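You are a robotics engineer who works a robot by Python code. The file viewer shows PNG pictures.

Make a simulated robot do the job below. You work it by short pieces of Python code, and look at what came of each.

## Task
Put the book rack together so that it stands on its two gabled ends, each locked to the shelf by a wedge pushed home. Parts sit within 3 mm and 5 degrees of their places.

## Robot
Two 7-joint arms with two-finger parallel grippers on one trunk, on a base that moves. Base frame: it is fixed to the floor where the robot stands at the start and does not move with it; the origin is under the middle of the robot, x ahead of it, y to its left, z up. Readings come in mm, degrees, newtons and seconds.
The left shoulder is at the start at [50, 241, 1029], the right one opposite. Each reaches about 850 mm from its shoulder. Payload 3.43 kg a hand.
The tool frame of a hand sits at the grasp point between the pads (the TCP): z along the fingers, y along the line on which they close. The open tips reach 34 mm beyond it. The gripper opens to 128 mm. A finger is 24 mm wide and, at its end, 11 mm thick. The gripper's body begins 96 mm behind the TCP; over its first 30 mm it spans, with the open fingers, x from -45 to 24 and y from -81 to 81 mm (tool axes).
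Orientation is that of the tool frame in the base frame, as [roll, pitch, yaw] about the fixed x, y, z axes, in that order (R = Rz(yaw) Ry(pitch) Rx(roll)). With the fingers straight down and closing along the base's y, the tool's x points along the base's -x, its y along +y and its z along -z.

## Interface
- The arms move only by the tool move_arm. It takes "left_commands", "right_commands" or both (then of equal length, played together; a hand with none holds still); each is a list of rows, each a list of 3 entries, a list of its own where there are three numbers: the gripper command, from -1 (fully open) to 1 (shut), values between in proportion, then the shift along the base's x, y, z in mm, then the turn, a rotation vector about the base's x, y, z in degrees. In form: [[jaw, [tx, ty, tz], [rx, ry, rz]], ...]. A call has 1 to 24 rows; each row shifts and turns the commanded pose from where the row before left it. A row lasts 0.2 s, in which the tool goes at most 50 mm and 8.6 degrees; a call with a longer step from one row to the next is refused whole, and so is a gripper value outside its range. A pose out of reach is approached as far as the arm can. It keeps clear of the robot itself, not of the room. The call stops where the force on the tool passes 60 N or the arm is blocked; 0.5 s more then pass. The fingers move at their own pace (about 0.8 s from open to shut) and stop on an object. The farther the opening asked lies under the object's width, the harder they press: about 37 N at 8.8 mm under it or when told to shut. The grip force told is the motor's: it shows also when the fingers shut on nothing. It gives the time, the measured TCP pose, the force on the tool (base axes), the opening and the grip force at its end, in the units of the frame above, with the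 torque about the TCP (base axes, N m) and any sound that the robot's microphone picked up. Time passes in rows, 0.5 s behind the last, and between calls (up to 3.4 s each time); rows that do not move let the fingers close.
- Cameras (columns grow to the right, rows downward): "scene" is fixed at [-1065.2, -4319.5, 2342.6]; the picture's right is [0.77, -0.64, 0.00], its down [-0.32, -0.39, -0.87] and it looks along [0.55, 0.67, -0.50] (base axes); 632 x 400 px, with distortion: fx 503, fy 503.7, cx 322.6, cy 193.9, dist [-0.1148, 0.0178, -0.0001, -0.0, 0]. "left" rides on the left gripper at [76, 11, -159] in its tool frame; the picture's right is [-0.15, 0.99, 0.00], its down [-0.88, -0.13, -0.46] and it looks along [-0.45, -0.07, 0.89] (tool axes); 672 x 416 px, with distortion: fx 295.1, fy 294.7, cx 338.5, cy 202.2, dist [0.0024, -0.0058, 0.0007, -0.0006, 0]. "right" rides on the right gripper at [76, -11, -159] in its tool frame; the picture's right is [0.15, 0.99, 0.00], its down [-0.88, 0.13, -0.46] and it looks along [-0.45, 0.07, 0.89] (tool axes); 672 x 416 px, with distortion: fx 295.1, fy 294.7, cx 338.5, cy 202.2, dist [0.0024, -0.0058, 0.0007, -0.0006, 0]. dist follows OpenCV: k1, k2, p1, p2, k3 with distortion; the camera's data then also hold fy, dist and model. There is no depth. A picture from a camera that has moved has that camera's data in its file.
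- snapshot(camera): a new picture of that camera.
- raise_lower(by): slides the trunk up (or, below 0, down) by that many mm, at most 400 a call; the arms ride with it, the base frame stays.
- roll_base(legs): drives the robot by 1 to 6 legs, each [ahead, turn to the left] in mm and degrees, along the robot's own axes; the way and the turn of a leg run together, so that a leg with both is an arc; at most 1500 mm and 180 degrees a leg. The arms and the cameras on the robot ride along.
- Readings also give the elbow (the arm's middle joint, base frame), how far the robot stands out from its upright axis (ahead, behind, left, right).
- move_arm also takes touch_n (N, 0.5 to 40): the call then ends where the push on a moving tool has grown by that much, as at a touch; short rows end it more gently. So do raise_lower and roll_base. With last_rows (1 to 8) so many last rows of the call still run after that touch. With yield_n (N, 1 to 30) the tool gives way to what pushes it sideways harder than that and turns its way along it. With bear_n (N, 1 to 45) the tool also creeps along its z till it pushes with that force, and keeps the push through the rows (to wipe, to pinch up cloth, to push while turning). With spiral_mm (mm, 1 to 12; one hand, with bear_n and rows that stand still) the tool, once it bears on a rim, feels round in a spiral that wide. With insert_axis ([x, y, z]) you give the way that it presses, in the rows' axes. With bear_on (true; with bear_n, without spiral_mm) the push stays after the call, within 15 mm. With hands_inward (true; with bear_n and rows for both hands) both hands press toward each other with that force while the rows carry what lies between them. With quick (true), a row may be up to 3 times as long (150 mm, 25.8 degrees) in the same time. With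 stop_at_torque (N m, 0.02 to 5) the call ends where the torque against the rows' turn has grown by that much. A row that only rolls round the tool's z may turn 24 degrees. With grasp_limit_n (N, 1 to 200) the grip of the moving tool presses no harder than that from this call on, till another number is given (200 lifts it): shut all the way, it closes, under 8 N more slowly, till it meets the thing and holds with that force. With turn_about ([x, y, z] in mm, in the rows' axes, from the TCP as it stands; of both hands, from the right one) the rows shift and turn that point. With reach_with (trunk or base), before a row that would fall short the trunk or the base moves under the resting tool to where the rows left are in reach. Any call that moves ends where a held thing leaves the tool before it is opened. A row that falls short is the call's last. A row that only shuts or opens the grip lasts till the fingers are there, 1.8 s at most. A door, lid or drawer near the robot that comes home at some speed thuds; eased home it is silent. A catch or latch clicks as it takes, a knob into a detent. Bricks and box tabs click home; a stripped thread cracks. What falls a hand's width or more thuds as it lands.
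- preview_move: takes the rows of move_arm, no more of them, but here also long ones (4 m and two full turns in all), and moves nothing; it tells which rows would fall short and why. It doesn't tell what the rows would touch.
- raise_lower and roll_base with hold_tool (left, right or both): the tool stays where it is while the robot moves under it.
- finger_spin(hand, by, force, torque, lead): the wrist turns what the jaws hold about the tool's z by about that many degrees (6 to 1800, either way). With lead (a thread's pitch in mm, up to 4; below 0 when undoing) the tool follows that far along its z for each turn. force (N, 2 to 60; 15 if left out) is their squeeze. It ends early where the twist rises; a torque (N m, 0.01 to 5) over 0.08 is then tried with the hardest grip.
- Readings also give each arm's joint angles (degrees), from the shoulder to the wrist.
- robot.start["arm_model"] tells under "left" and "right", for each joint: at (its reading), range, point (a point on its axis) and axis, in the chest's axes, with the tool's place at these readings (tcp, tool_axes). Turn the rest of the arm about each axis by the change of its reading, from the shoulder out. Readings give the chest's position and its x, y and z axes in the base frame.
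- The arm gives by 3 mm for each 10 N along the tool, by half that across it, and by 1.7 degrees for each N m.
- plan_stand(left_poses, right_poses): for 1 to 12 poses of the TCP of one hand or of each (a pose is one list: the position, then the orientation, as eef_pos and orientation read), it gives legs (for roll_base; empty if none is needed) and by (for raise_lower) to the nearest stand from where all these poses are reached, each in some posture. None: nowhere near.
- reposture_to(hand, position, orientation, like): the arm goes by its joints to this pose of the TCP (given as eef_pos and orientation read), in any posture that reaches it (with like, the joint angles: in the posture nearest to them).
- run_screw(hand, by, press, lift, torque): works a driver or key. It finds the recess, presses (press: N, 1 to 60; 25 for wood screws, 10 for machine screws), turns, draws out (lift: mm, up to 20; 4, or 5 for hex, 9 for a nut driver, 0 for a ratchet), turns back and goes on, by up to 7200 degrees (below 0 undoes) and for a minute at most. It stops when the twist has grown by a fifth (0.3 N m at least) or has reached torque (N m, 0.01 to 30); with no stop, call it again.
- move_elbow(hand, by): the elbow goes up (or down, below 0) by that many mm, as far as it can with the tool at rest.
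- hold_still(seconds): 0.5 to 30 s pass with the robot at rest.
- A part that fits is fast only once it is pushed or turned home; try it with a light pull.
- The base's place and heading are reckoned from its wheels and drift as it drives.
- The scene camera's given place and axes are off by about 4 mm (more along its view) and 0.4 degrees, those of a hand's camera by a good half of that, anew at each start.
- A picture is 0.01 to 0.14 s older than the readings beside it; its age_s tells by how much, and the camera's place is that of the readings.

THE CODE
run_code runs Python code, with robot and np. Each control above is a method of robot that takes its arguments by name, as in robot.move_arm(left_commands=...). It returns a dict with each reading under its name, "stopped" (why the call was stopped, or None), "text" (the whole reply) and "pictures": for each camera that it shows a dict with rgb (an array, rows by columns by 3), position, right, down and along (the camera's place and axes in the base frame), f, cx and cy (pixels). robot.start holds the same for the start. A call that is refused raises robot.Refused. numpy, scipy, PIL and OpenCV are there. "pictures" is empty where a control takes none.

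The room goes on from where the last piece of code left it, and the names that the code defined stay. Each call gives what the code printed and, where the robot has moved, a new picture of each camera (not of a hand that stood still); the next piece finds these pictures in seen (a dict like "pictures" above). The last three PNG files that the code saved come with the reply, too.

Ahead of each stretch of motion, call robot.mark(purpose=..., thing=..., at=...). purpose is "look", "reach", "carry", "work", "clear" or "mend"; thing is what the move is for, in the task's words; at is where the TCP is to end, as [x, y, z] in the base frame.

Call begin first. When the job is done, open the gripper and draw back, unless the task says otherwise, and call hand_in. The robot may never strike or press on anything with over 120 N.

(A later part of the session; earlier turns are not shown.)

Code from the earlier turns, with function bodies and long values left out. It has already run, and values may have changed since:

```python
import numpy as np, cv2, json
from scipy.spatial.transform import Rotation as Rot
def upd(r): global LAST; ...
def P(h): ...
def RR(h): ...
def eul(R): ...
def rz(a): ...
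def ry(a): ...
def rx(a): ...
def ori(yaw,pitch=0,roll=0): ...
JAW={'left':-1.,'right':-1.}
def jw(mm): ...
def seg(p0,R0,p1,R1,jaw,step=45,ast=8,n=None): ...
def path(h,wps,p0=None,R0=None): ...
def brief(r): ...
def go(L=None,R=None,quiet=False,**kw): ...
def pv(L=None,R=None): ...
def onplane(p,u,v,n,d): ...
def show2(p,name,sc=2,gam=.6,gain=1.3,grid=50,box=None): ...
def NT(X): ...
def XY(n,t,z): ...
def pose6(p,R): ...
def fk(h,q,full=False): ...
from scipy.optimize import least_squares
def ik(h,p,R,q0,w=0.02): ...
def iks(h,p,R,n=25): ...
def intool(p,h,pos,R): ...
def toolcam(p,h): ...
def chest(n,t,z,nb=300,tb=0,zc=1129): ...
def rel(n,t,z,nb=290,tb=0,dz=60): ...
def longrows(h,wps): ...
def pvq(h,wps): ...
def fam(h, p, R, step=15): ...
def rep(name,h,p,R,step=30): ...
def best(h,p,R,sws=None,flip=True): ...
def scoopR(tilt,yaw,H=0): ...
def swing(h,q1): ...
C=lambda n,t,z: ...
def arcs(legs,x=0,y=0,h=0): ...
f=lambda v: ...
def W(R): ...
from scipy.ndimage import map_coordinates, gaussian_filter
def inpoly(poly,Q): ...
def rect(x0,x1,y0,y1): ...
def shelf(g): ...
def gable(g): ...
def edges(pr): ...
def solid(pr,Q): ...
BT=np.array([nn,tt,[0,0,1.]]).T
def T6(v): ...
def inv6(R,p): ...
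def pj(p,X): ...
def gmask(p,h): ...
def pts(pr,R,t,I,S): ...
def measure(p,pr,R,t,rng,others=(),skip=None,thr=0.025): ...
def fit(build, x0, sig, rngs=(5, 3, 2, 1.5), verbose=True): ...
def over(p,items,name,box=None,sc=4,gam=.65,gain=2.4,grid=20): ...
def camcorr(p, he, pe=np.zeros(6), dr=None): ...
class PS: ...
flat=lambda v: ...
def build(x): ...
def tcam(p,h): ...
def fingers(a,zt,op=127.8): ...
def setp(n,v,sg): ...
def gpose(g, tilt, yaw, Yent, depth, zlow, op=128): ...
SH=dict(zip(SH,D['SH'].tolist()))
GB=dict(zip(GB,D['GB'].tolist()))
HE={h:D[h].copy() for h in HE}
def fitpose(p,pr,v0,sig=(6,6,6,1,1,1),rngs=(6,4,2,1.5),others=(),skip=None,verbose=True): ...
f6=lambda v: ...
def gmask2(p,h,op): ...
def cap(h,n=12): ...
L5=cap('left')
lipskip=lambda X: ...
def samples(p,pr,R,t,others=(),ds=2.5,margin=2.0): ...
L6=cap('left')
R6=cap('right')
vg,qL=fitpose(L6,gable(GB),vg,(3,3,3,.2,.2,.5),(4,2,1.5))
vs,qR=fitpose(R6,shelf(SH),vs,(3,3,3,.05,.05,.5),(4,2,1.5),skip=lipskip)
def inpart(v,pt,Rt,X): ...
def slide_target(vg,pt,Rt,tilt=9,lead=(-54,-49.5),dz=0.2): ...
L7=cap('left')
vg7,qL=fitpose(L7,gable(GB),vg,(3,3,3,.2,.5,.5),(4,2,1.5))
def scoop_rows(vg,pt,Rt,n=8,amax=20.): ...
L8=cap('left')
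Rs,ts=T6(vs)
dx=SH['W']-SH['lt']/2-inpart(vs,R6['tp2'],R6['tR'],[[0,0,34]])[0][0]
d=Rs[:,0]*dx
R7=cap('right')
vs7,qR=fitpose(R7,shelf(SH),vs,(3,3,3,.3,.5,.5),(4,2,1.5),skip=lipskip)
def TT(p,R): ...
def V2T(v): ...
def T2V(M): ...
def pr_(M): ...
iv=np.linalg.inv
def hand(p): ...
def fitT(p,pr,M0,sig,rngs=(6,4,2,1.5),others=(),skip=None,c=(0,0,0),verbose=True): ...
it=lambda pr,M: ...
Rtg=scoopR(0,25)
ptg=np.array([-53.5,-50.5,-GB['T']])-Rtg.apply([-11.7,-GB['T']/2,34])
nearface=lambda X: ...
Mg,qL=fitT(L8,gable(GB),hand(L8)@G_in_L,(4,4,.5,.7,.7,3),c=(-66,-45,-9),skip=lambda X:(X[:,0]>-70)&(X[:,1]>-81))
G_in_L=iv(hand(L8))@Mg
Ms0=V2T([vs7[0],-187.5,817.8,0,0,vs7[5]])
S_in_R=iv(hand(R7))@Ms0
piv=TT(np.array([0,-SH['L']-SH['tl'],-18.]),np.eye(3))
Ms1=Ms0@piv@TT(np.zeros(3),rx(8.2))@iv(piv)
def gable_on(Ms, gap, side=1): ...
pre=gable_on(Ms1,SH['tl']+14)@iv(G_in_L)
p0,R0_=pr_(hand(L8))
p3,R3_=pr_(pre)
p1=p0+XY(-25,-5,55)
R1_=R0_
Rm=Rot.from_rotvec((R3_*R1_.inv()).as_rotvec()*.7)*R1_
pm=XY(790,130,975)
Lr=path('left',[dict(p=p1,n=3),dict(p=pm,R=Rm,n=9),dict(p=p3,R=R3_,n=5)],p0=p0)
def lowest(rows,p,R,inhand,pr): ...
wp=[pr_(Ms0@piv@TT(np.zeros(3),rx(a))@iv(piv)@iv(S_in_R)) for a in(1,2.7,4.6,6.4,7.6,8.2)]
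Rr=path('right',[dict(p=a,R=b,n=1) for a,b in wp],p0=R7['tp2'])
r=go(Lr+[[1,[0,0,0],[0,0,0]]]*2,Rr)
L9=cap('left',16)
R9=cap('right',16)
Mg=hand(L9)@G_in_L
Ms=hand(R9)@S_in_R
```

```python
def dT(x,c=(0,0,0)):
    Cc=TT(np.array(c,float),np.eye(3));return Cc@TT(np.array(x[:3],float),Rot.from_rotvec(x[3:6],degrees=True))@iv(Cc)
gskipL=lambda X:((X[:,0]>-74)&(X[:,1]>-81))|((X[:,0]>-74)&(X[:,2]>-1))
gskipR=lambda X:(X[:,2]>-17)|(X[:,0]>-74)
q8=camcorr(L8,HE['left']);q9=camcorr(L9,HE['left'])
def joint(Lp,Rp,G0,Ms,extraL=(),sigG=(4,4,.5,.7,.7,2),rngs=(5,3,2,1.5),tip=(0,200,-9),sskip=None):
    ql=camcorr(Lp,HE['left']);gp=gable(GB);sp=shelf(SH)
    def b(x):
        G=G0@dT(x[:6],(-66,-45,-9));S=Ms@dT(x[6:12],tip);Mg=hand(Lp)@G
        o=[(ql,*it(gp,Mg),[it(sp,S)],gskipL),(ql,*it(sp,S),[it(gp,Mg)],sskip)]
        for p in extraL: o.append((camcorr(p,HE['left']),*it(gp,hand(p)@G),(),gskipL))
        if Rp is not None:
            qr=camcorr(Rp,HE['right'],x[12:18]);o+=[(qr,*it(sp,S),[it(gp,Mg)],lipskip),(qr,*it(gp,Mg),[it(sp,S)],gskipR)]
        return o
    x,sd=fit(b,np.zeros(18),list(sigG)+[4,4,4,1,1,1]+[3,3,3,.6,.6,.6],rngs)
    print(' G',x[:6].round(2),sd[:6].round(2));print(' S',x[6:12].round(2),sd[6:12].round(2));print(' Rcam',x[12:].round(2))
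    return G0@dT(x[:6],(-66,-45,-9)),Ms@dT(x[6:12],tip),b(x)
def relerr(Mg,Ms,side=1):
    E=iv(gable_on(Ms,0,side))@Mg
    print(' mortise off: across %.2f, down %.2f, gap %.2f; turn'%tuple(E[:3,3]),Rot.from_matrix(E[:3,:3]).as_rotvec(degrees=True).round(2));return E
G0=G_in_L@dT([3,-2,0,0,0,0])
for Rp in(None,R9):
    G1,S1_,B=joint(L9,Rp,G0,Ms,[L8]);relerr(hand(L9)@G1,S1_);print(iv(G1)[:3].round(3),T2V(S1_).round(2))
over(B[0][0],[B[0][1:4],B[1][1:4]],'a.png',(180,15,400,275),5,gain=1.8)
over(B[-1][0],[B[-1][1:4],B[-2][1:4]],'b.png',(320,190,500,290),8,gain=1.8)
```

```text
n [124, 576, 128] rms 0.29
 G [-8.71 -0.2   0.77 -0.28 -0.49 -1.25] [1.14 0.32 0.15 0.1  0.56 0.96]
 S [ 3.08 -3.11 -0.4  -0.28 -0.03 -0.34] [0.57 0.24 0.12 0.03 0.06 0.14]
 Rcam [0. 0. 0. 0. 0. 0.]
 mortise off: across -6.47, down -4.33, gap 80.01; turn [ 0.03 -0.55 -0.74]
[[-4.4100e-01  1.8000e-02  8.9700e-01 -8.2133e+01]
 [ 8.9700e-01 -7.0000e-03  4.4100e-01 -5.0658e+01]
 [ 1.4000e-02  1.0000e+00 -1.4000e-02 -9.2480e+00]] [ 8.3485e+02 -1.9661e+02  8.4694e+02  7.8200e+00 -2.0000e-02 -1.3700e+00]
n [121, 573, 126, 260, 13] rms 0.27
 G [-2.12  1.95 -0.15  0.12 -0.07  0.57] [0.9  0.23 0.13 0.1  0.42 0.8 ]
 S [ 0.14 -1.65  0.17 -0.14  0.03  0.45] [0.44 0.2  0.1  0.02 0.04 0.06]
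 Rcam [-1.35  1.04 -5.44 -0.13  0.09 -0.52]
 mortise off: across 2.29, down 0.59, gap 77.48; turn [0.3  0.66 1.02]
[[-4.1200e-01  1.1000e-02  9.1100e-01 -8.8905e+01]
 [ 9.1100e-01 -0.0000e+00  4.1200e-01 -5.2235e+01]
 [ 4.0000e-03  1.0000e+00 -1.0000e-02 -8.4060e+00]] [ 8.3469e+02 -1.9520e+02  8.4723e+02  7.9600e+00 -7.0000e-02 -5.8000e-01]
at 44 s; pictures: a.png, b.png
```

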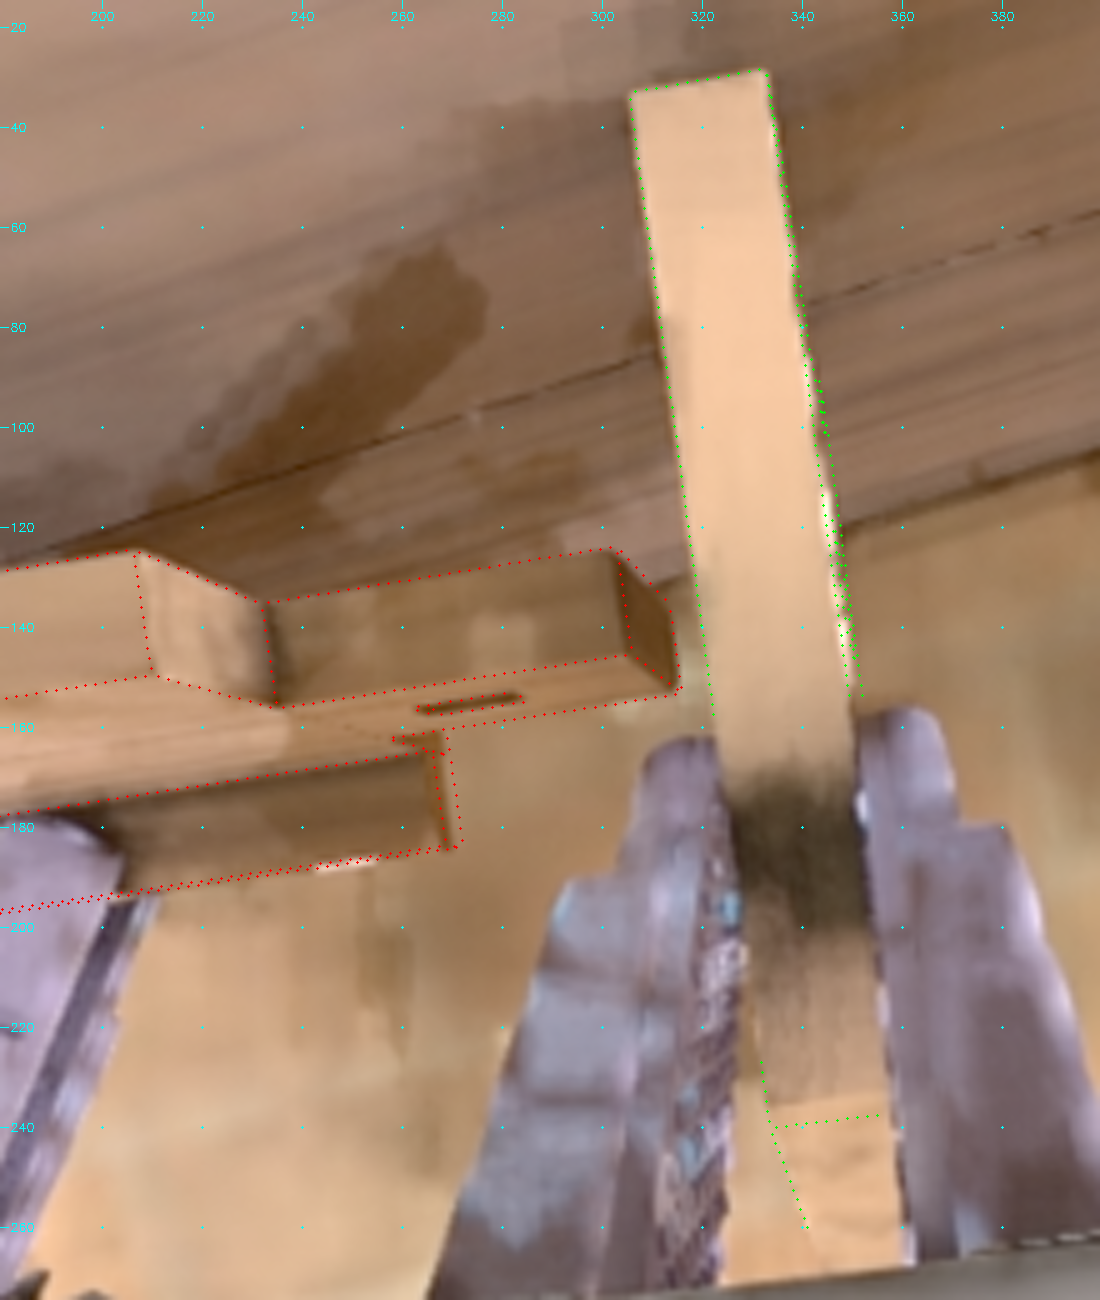

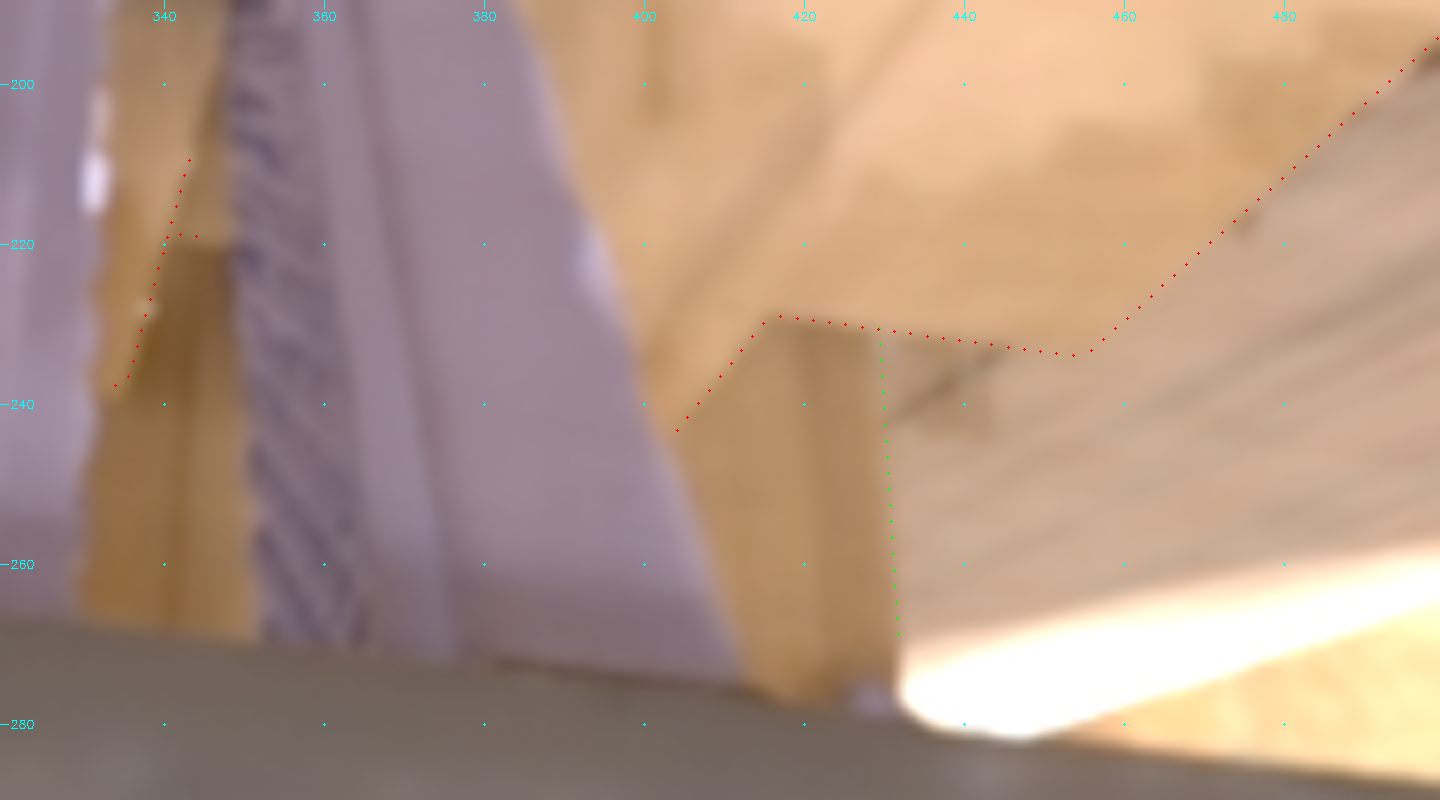

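```python
def rowedge(p,u0,u1,v0,v1,slope=-.15):
    # sub-pixel row of a short edge across the end's near face
    uc=(u0+u1)/2;vs_=np.arange(v0,v1,.1);g=gaussian_filter(p['rgb'].astype(float),(.4,.4,0))
    pf=np.mean([np.stack([map_coordinates(g[...,c],[vs_+slope*(u-uc),np.full(len(vs_),u)],order=1) for c in range(3)],-1) for u in np.arange(u0,u1+.1,1)],0)
    G=gaussian_filter(np.linalg.norm(pf[10:]-pf[:-10],axis=1),3);i=G.argmax();return uc,vs_[5+i],G[i]
for p in(L8,L9): print(np.round(rowedge(p,311,328,24,38),2),np.round(rowedge(p,338,352,229,243,-.09),2))
def joint(Lp,Rp,G0,Ms,rows,extraL=(),sigG=(4,4,.4,.5,.5,.8),rngs=(5,3,2,1.5),tip=(0,200,-9),sskip=None,sigS=(4,4,4,1,1,1)):
    ql=camcorr(Lp,HE['left']);sp=shelf(SH)
    sideskip=lambda X:~((X[:,0]<-74)&(X[:,1]>-78)&(X[:,1]<50))
    def mk(x):
        G=G0@dT(x[:6],(-66,-45,-9));return G,Ms@dT(x[6:12],tip)
    def b(x):
        G,S=mk(x);Mg=hand(Lp)@G;gp=gable(GB);gw=[(gp[0][0],gp[0][1],-GB['T']-x[18],x[18])]
        o=[(ql,*it(gw,Mg),[it(sp,S)],sideskip),(ql,*it(sp,S),[it(gp,Mg)],sskip)]
        if Rp is not None:
            qr=camcorr(Rp,HE['right'],x[12:18]);o+=[(qr,*it(sp,S),[it(gp,Mg)],lipskip),(qr,*it(gp,Mg),[it(sp,S)],gskipR)]
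        return o
    def extra(x):
        Mg=hand(Lp)@mk(x)[0];o=[]
        for (u,v),Y in zip(rows,(GB['f'],-GB['sh'])):
            a,c=pj(ql,np.array([[-GB['W'],Y,0],[-GB['W'],Y,-GB['T']]])@Mg[:3,:3].T+Mg[:3,3])[0]
            o.append(a[1]+(c[1]-a[1])*(u-a[0])/(c[0]-a[0])-v)
        return 3*np.array(o)
    sig=np.array(list(sigG)+list(sigS)+[3,3,3,.6,.6,.6,1]);x=np.zeros(19)
    for rng in rngs:
        M=[measure(k[0],k[1],k[2],k[3],rng,*k[4:]) for k in b(x)]
        def f(x):
            r=np.concatenate([((pj(k[0],pts(k[1],k[2],k[3],m[0],m[1]))[0]-m[2])*m[3]).sum(1)*m[4] for k,m in zip(b(x),M) if len(m[0])]);c=max(.35,rng/4)
            return np.r_[np.sign(r)*c*np.sqrt(np.log1p((r/c)**2)),extra(x),.7*x/sig]
        x=least_squares(f,x,max_nfev=25).x
    print(' n',[len(m[0]) for m in M],'G',x[:6].round(2),x[18].round(2),'rows',(extra(x)/3).round(2));print(' S',x[6:12].round(2),' Rcam',x[12:18].round(2))
    return (*mk(x),b(x))
rowsA=[rowedge(L9,311,328,24,38)[:2],rowedge(L8,338,352,229,243,-.09)[:2]]
for Rp in(None,R9):
    G1,S1_,B=joint(L9,Rp,G0,Ms,rowsA);relerr(hand(L9)@G1,S1_);print(iv(G1)[:3,3].round(2),T2V(S1_).round(2).tolist())
over(B[0][0],[B[0][1:4],B[1][1:4]],'a.png',(0,100,340,240),4,gain=1.8)
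show2(L9,'b.png',14,.7,2.5,10,(240,110,330,170))
```

```text
[319.5   30.4   36.87] [345.   238.4    4.53]
[319.5   30.7   40.51] [345.   234.4   11.23]
 n [99, 575] G [-2.48  2.2   0.17 -0.1   0.04 -0.11] 0.22 rows [ 0.01 -0.01]
 S [ 2.91 -3.02 -0.36 -0.27 -0.03 -0.3 ]  Rcam [0. 0. 0. 0. 0. 0.]
 mortise off: across -0.87, down -0.54, gap 78.87; turn [0.2  0.02 0.4 ]
[-88.46 -52.76  -8.79] [834.83, -196.52, 846.96, 7.83, -0.02, -1.33]
 n [99, 575, 260, 13] G [-2.22  2.21  0.16 -0.1  -0.01  0.03] 0.23 rows [ 0.07 -0.07]
 S [ 0.26 -1.66  0.15 -0.15  0.03  0.42]  Rcam [-1.49  1.1  -5.01 -0.1   0.11 -0.45]
 mortise off: across 2.49, down 0.23, gap 77.56; turn [0.09 0.7  0.48]
[-88.74 -52.71  -8.77] [834.73, -195.21, 847.21, 7.95, -0.07, -0.61]
at 44 s; pictures: a.png, b.png
```

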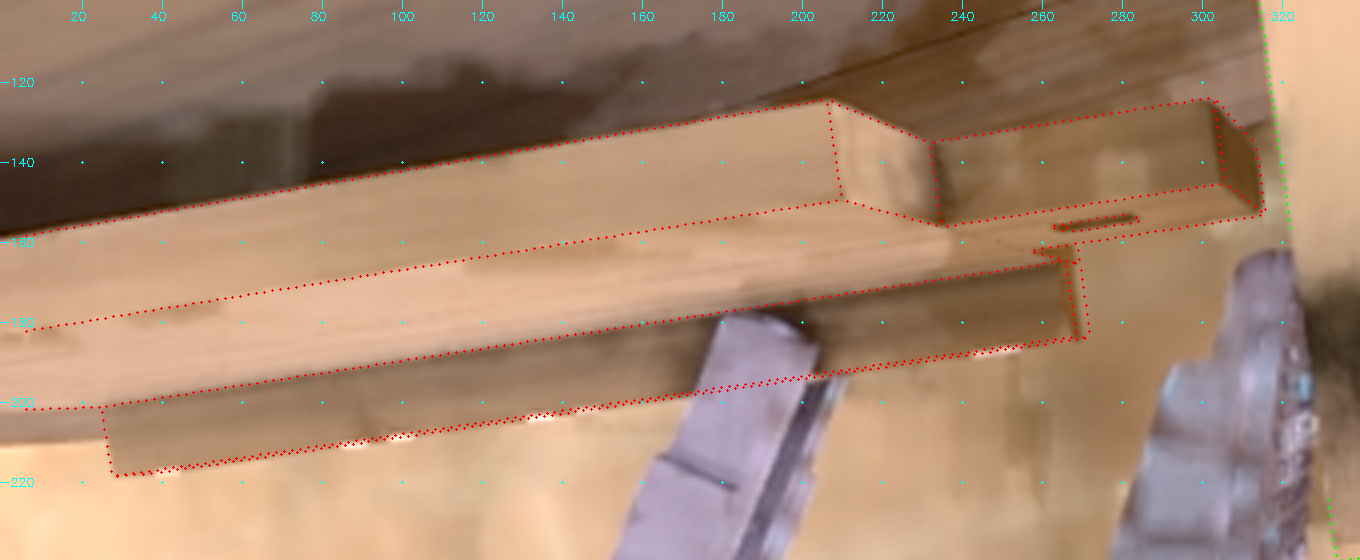

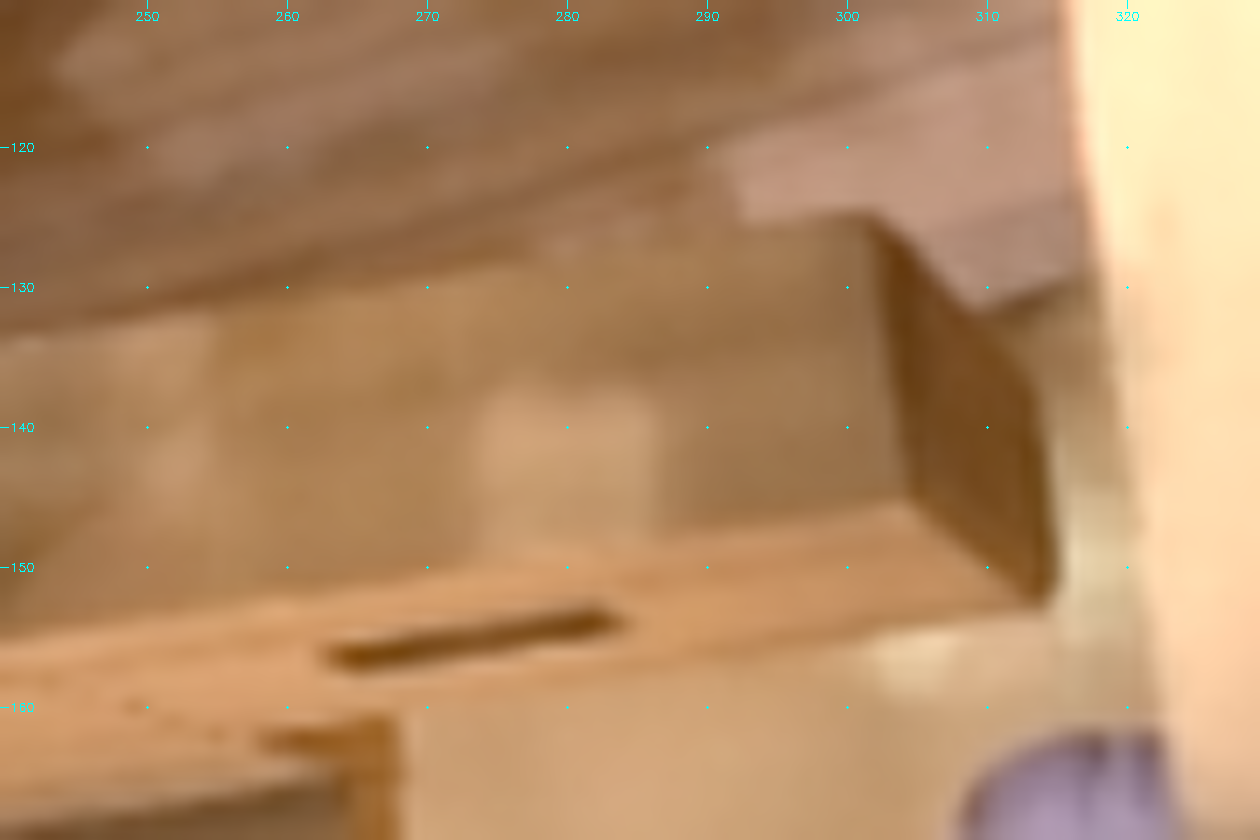

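```python
for p in(L8,L9): print([(v,p['rgb'][v,341:350].mean(0).round().astype(int).tolist()) for v in range(230,241)])
rowsA=[rowedge(L9,311,328,24,38)[:2],rowedge(L9,338,352,229,243,-.09)[:2]]
res={}
for k,Rp in(('L',None),('LR',R9)):
    G1,S1_,B=joint(L9,Rp,G0,Ms,rowsA);res[k]=(G1,S1_,relerr(hand(L9)@G1,S1_));print(iv(G1)[:3,3].round(2),T2V(S1_).round(2).tolist())
# the end's own size from the close pictures, same camera
for p,v in((L5,vg),(L6,vg),(L7,vg7)):
    q=camcorr(p,HE['left']);keys=['f','sh','mw','mh','T']
    def b(x):
        g=dict(GB);g.update({k:GB[k]+a for k,a in zip(keys,x[6:])});M=V2T(v)@dT(x[:6]);return [(q,*it(gable(g),M))]
    x_,sd_=fit(b,np.zeros(11),[3,3,3,.2,.2,.5,1,1,1,1,1],(3,2,1.5));print({k:round(GB[k]+a,2) for k,a in zip(keys,x_[6:].tolist())},sd_[6:].round(2))
```

```text
[(230, [56, 38, 26]), (231, [57, 39, 27]), (232, [58, 40, 27]), (233, [59, 40, 27]), (234, [62, 42, 28]), (235, [62, 41, 26]), (236, [61, 38, 22]), (237, [60, 37, 20]), (238, [57, 34, 17]), (239, [55, 32, 14]), (240, [53, 30, 13])]
[(230, [92, 66, 49]), (231, [94, 69, 51]), (232, [96, 70, 51]), (233, [100, 72, 52]), (234, [107, 77, 55]), (235, [116, 84, 60]), (236, [119, 85, 59]), (237, [119, 84, 58]), (238, [118, 84, 57]), (239, [117, 83, 57]), (240, [117, 83, 57])]
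 n [98, 575] G [ 1.04  4.28  0.03 -0.18  0.01 -0.3 ] 0.41 rows [-0.    0.01]
 S [ 2.91 -3.02 -0.36 -0.27 -0.03 -0.3 ]  Rcam [-0.  0.  0.  0.  0.  0.]
 mortise off: across 2.79, down 1.36, gap 78.72; turn [ 0.13 -0.01  0.2 ]
[-91.95 -54.93  -8.66] [834.83, -196.52, 846.96, 7.83, -0.02, -1.33]
 n [98, 570, 262, 16] G [ 0.58  4.31  0.05 -0.19  0.03 -0.65] 0.41 rows [-0.02  0.03]
 S [ 2.69 -2.85 -0.31 -0.25 -0.03 -0.19]  Rcam [-0.51  0.87 -5.79  0.1  -0.39 -0.15]
 mortise off: across 2.91, down 1.06, gap 78.53; turn [ 0.09  0.12 -0.14]
[-91.43 -55.11  -8.68] [834.99, -196.36, 846.95, 7.85, -0.04, -1.22]
n [270] rms 0.16
{'f': 54.2, 'sh': 81.01, 'mw': 24.81, 'mh': 9.3, 'T': 17.78} [0.29 0.33 0.42 0.17 0.11]
n [300] rms 0.2
{'f': 54.02, 'sh': 80.68, 'mw': 25.0, 'mh': 9.41, 'T': 17.76} [0.29 0.29 0.46 0.17 0.1 ]
n [305] rms 0.17
{'f': 54.08, 'sh': 80.68, 'mw': 24.77, 'mh': 9.32, 'T': 17.76} [0.28 0.41 0.38 0.14 0.12]
at 44 s; pictures: none, as the robot has not moved
```

```python
GB['mh']=9.35;GB['sh']=80.8;GB['f']=54.05
G_A,Ms9,_=res['LR']
def Ltarget(Ms,G,gap,off=(0,0),side=1): return gable_on(Ms,gap,side)@TT(np.array([off[0],off[1],0.]),np.eye(3))@iv(G)
p1,R1_=pr_(Ltarget(Ms9,G_A,SH['tl']+4));p2,R2_=pr_(Ltarget(Ms9,G_A,0))
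r=pv(path('left',[dict(p=p1,R=R1_,n=2),dict(p=p2,R=R2_,n=7)],p0=L9['tp2']))
Mg=gable_on(Ms9,0);V=edges(gable(GB)).reshape(-1,3);print('lowest when home',(V@Mg[:3,:3].T+Mg[:3,3])[:,2].min())
```

```text
every row is in reach
lowest when home 804.9764826249456
at 44 s; pictures: scene
```

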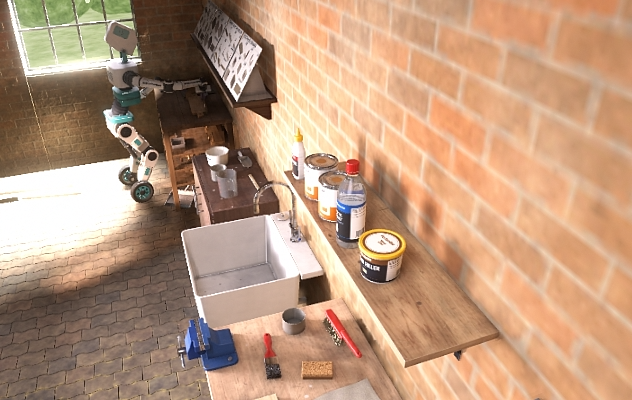

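```python
robot.mark(purpose='carry',thing='first gabled end',at=p1.round().tolist())
r=go(path('left',[dict(p=p1,R=R1_,n=3)],p0=L9['tp2'])+[[1,[0,0,0],[0,0,0]]]*3)
F0=np.array(r['left_force']);T0=np.array(r['left_wrist_torque'])
L10=cap('left',16);R10=cap('right',16)
rowsA=[rowedge(L10,311,328,24,38)[:2],rowedge(L10,338,352,229,243,-.09)[:2]];print(rowsA)
for k,Rp in(('L',None),('LR',R10)):
    G1,S1_,B=joint(L10,Rp,G_A,Ms9,rowsA,sigG=(2,2,.3,.3,.3,.4),rngs=(4,2,1.5));res[k]=(G1,S1_,relerr(hand(L10)@G1,S1_));print(iv(G1)[:3,3].round(2),T2V(S1_).round(2).tolist())
over(B[0][0],[B[0][1:4],B[1][1:4]],'a.png',(180,15,400,275),5,gain=1.8)
over(B[-1][0],[B[-1][1:4],B[-2][1:4]],'b.png',(320,190,500,290),8,gain=1.8)
```

```text
t 44.8 stopped: None
  left [714.5, -222.1, 921.4] [161.4, 63.3, 142.6] F [0.3, 0.2, -2.6] T [0.05, 0.22, 0.01] open 17.7 36.2 q [21.1, -10.9, -50.7, 105.0, -29.8, -74.7, 27.4]
  right [796.6, -433.2, 888.7] [-179.7, 39.9, -109.5] F [-0.7, 0.7, -3.3] T [-0.5, 0.08, 0.05] open 11.6 36.9 q [78.0, 46.6, -80.0, 52.6, 121.3, -73.3, -76.1]
  > left joints allow a turn about the tool's z of: [300.0, 0.0]
  > stops so far: 1
[(319.5, np.float64(30.700000000000095)), (345.0, np.float64(234.2999999999997))]
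 n [98, 564] G [ 0.07 -0.03 -0.13  0.08 -0.02 -0.08] 0.38 rows [-0.01  0.01]
 S [-2.74  1.03  0.66  0.1  -0.02  0.64]  Rcam [0. 0. 0. 0. 0. 0.]
 mortise off: across 2.33, down 1.47, gap 63.17; turn [ 0.07  0.74 -0.2 ]
[-91.49 -55.12  -8.54] [834.51, -195.38, 847.4, 7.95, -0.15, -0.59]
 n [98, 567, 262, 14] G [-0.08 -0.04 -0.13  0.08 -0.01 -0.14] 0.38 rows [-0.05  0.05]
 S [-0.54 -0.09  0.2  -0.03 -0.02 -0.08]  Rcam [ 0.3   1.4  -5.79  0.16 -0.45 -0.09]
 mortise off: across -0.36, down 0.87, gap 64.30; turn [ 0.21  0.03 -0.26]
[-91.32 -55.13  -8.54] [834.17, -196.47, 847.26, 7.81, -0.05, -1.3]
at 45 s; pictures: scene, left, a.png, b.png
```

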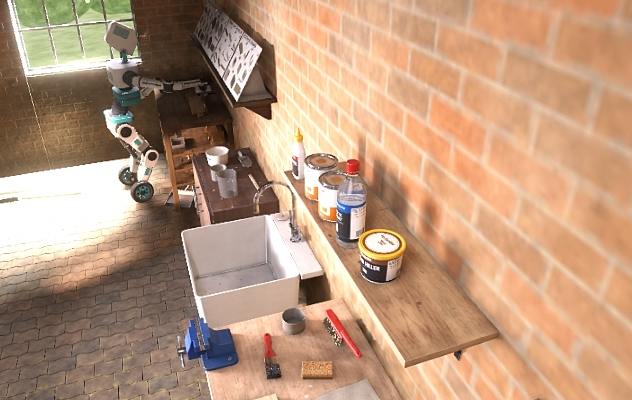

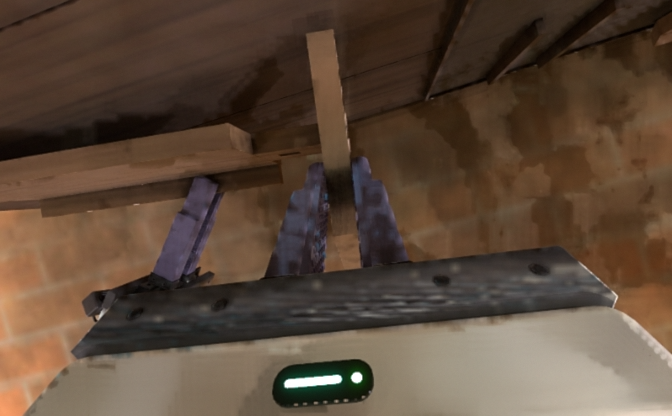

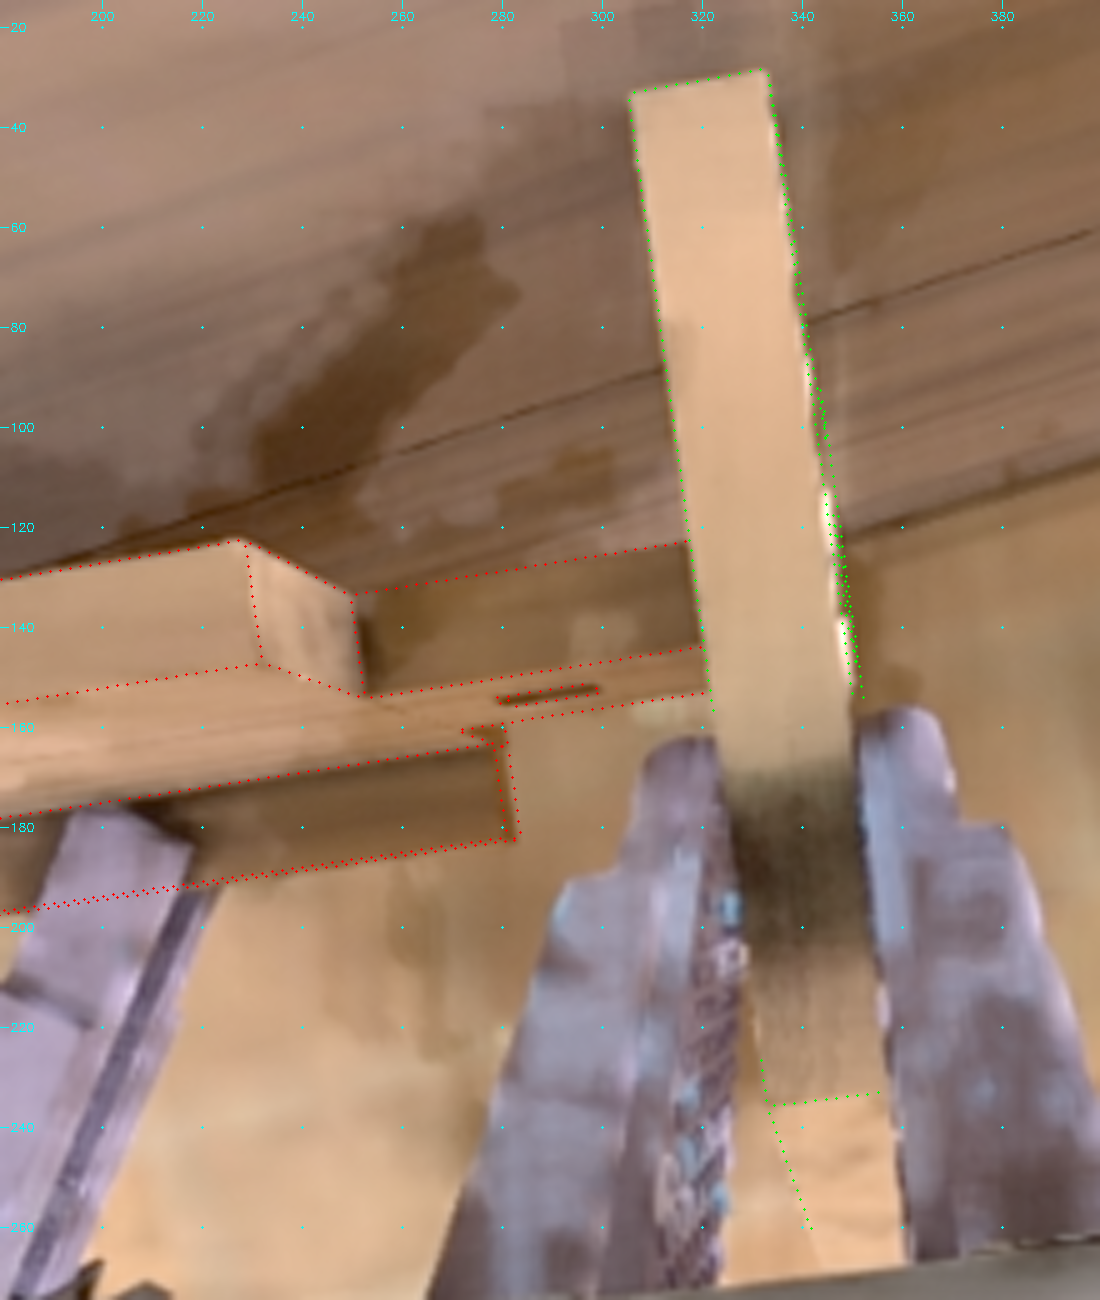

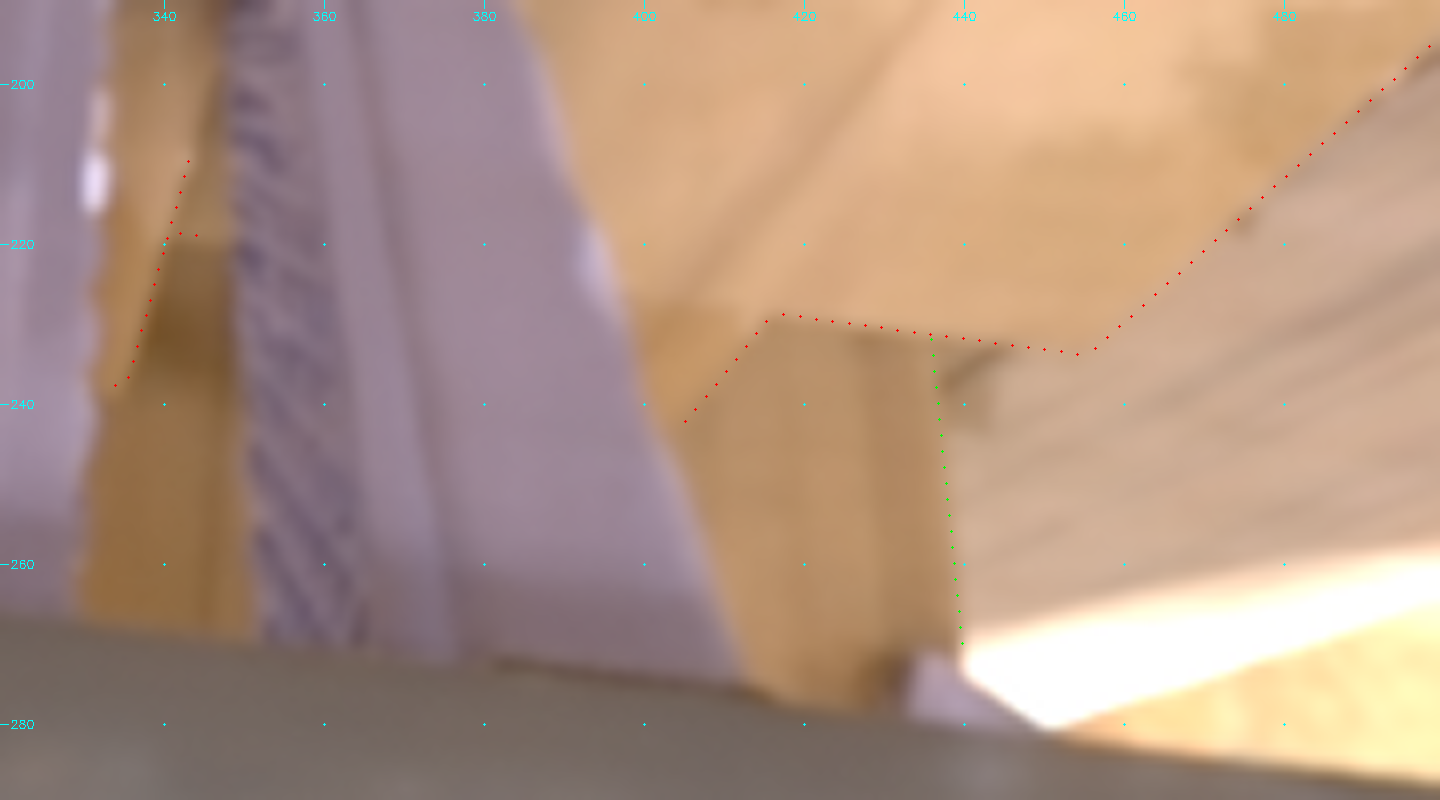

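```python
G_A,Ms10,E10=res['LR'];Mg=hand(L10)@G_A;ax=Mg[:3,:3]
c=-ax[:,0]*E10[0,3]-ax[:,1]*1.0
inn=-Ms10[:3,1]
robot.mark(purpose='work',thing='first gabled end onto the tenon',at=(P('left')+inn*64).round().tolist())
pa=P('left')
r=go([[1,(c+inn*1).tolist(),[0,0,0]],[1,(inn*1).tolist(),[0,0,0]]]+[[1,(inn*1.1).tolist(),[0,0,0]]]*8,touch_n=3)
print((P('left')-pa)@ax)
```

```text
t 47.5 stopped: None
  left [710.0, -231.9, 919.5] [161.3, 63.6, 142.9] F [1.6, 0.5, -2.6] T [0.12, 0.17, 0.08] open 17.7 36.9 q [23.8, -10.3, -54.1, 103.4, -29.8, -76.4, 31.8]
  right [796.5, -432.3, 888.7] [180.0, 40.0, -109.4] F [-2.1, 0.5, -3.6] T [-0.46, 0.15, 0.11] open 11.6 36.7 q [77.9, 46.5, -79.9, 52.5, 121.4, -73.5, -76.2]
  > left joints allow a turn about the tool's z of: [300.0, 0.0]
  > stops so far: 1
[ -0.85457959   0.37676465 -10.9099836 ]
at 47 s; pictures: scene, left
```

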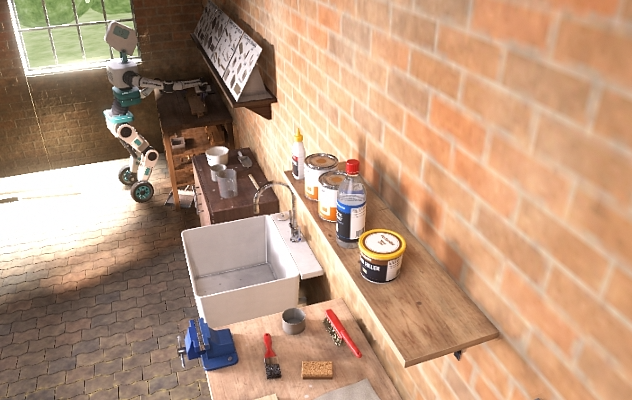

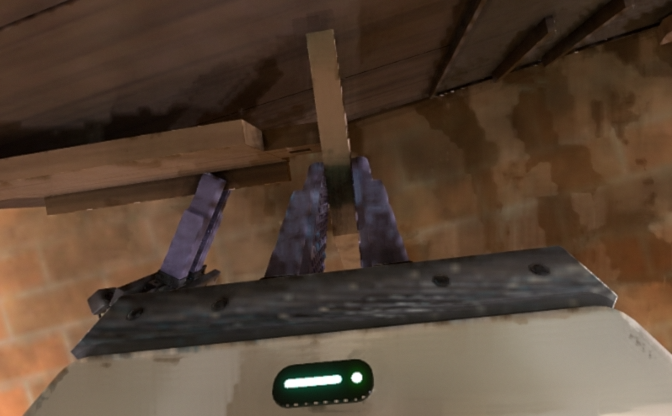

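```python
L11=cap('left',12);R11=cap('right',12)
rowsA=[rowedge(L11,311,328,24,38)[:2],rowedge(L11,338,352,229,243,-.09)[:2]];print(rowsA)
G1,Ms11,B=joint(L11,R11,G_A,Ms10,rowsA,sigG=(1,1,.3,.3,.3,.4),rngs=(4,2,1.5));E11=relerr(hand(L11)@G1,Ms11);print(T2V(Ms11).round(2).tolist())
over(B[0][0],[B[0][1:4],B[1][1:4]],'a.png',(180,95,400,205),6,gain=1.8)
```

```text
[(319.5, np.float64(30.800000000000097)), (345.0, np.float64(234.1999999999997))]
 n [98, 567, 258, 16] G [-0.12  0.05  0.02 -0.01  0.02 -0.21] 0.4 rows [-0.06  0.07]
 S [-0.99 -0.3  -0.69  0.14 -0.03  0.7 ]  Rcam [-1.94  0.66 -5.61  0.18 -0.16 -0.48]
 mortise off: across 0.95, down -0.35, gap 53.87; turn [ 0.01  0.32 -0.68]
[835.6, -196.64, 846.06, 7.95, -0.18, -0.62]
at 47 s; pictures: a.png
```

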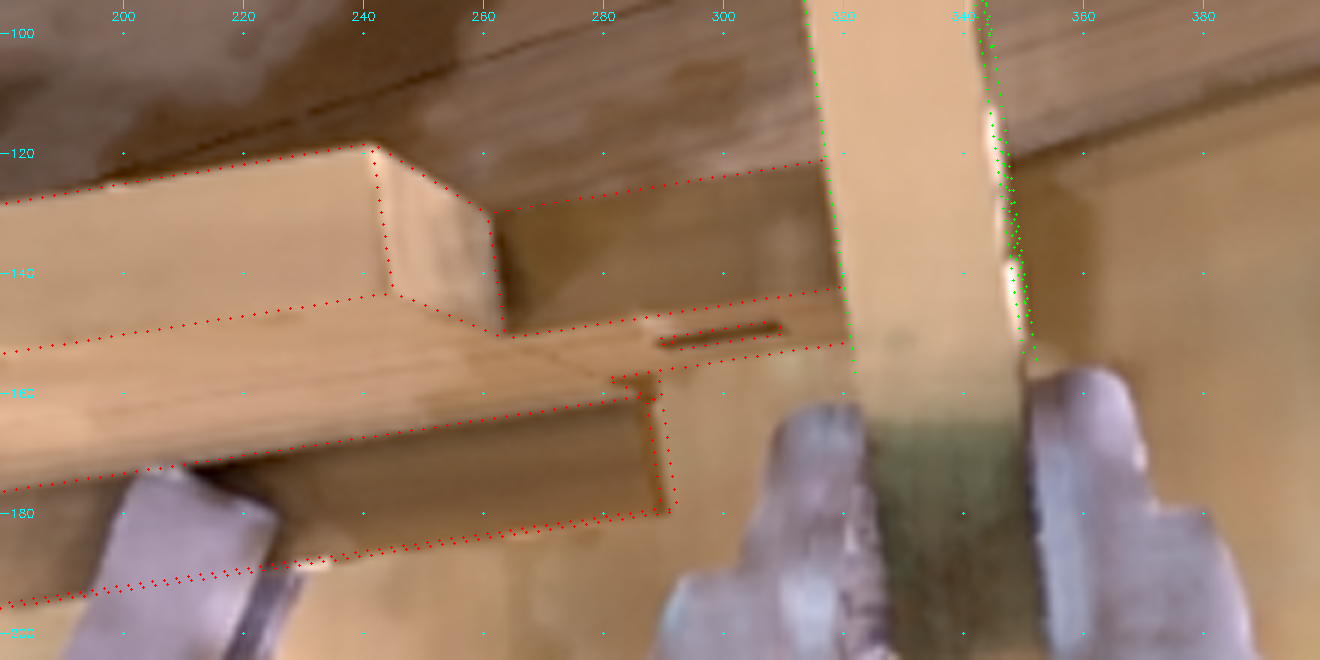

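```python
inn=-Ms11[:3,1];pa=P('left');sx=Ms11[:3,0]
r=go([[1,(inn*3+sx*1.0).tolist(),[0,0,0]]]+[[1,(inn*5).tolist(),[0,0,0]]]*9+[[1,(inn*1.5).tolist(),[0,0,0]]]*8,touch_n=6)
print((P('left')-pa)@ax)
L12=cap('left',12);R12=cap('right',12)
Ms=hand(R12)@iv(hand(R11))@Ms11
rowsA=[rowedge(L12,311,328,24,38)[:2],rowedge(L12,338,352,229,243,-.09)[:2]];print(rowsA)
G1,Ms12,B=joint(L12,R12,G_A,Ms,rowsA,sigG=(1,1,.3,.3,.3,.4),rngs=(4,2,1.5));E12=relerr(hand(L12)@G1,Ms12);print(T2V(Ms12).round(2).tolist())
over(B[0][0],[B[0][1:4],B[1][1:4]],'a.png',(220,85,440,205),6,gain=1.8)
```

```text
t 52.0 stopped: stopped in row 18 (left hand): the force on the tool changed by as much as was asked; the commanded pose now lies on the row's line, as far along as the tool got
  left [692.6, -285.5, 912.0] [160.9, 63.2, 142.9] F [1.5, 2.0, -2.7] T [0.15, 0.28, 0.14] open 17.7 37.1 q [30.7, -14.6, -63.2, 93.5, -30.4, -80.2, 42.9]
  right [796.2, -435.8, 889.1] [-179.9, 40.3, -109.5] F [-0.1, -0.9, -3.1] T [-0.34, 0.05, 0.06] open 11.6 36.9 q [77.8, 46.6, -79.7, 52.0, 121.6, -73.7, -76.8]
  > left joints allow a turn about the tool's z of: [250.0, 0.0]
  > stops so far: 1
  > stopped in row 18 (left hand): the force on the tool changed by as much as was asked; the commanded pose now lies on the row's line, as far along as the tool got
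[  2.11095836  -0.42051227 -56.80965608]
[(319.5, np.float64(30.900000000000098)), (345.0, np.float64(234.2999999999997))]
 n [98, 593, 192, 12] G [ 0.15 -0.01  0.03  0.01  0.01 -0.07] 0.44 rows [-0.02  0.02]
 S [-3.64  0.26 -1.86 -0.4   0.2   0.24]  Rcam [ 0.87 -1.92  2.08 -0.45  0.05  0.61]
 mortise off: across 3.76, down 0.24, gap 0.92; turn [ 0.42  0.09 -0.26]
[833.75, -199.98, 845.88, 7.85, -0.09, -0.52]
at 52 s; pictures: scene, right, left, a.png
```

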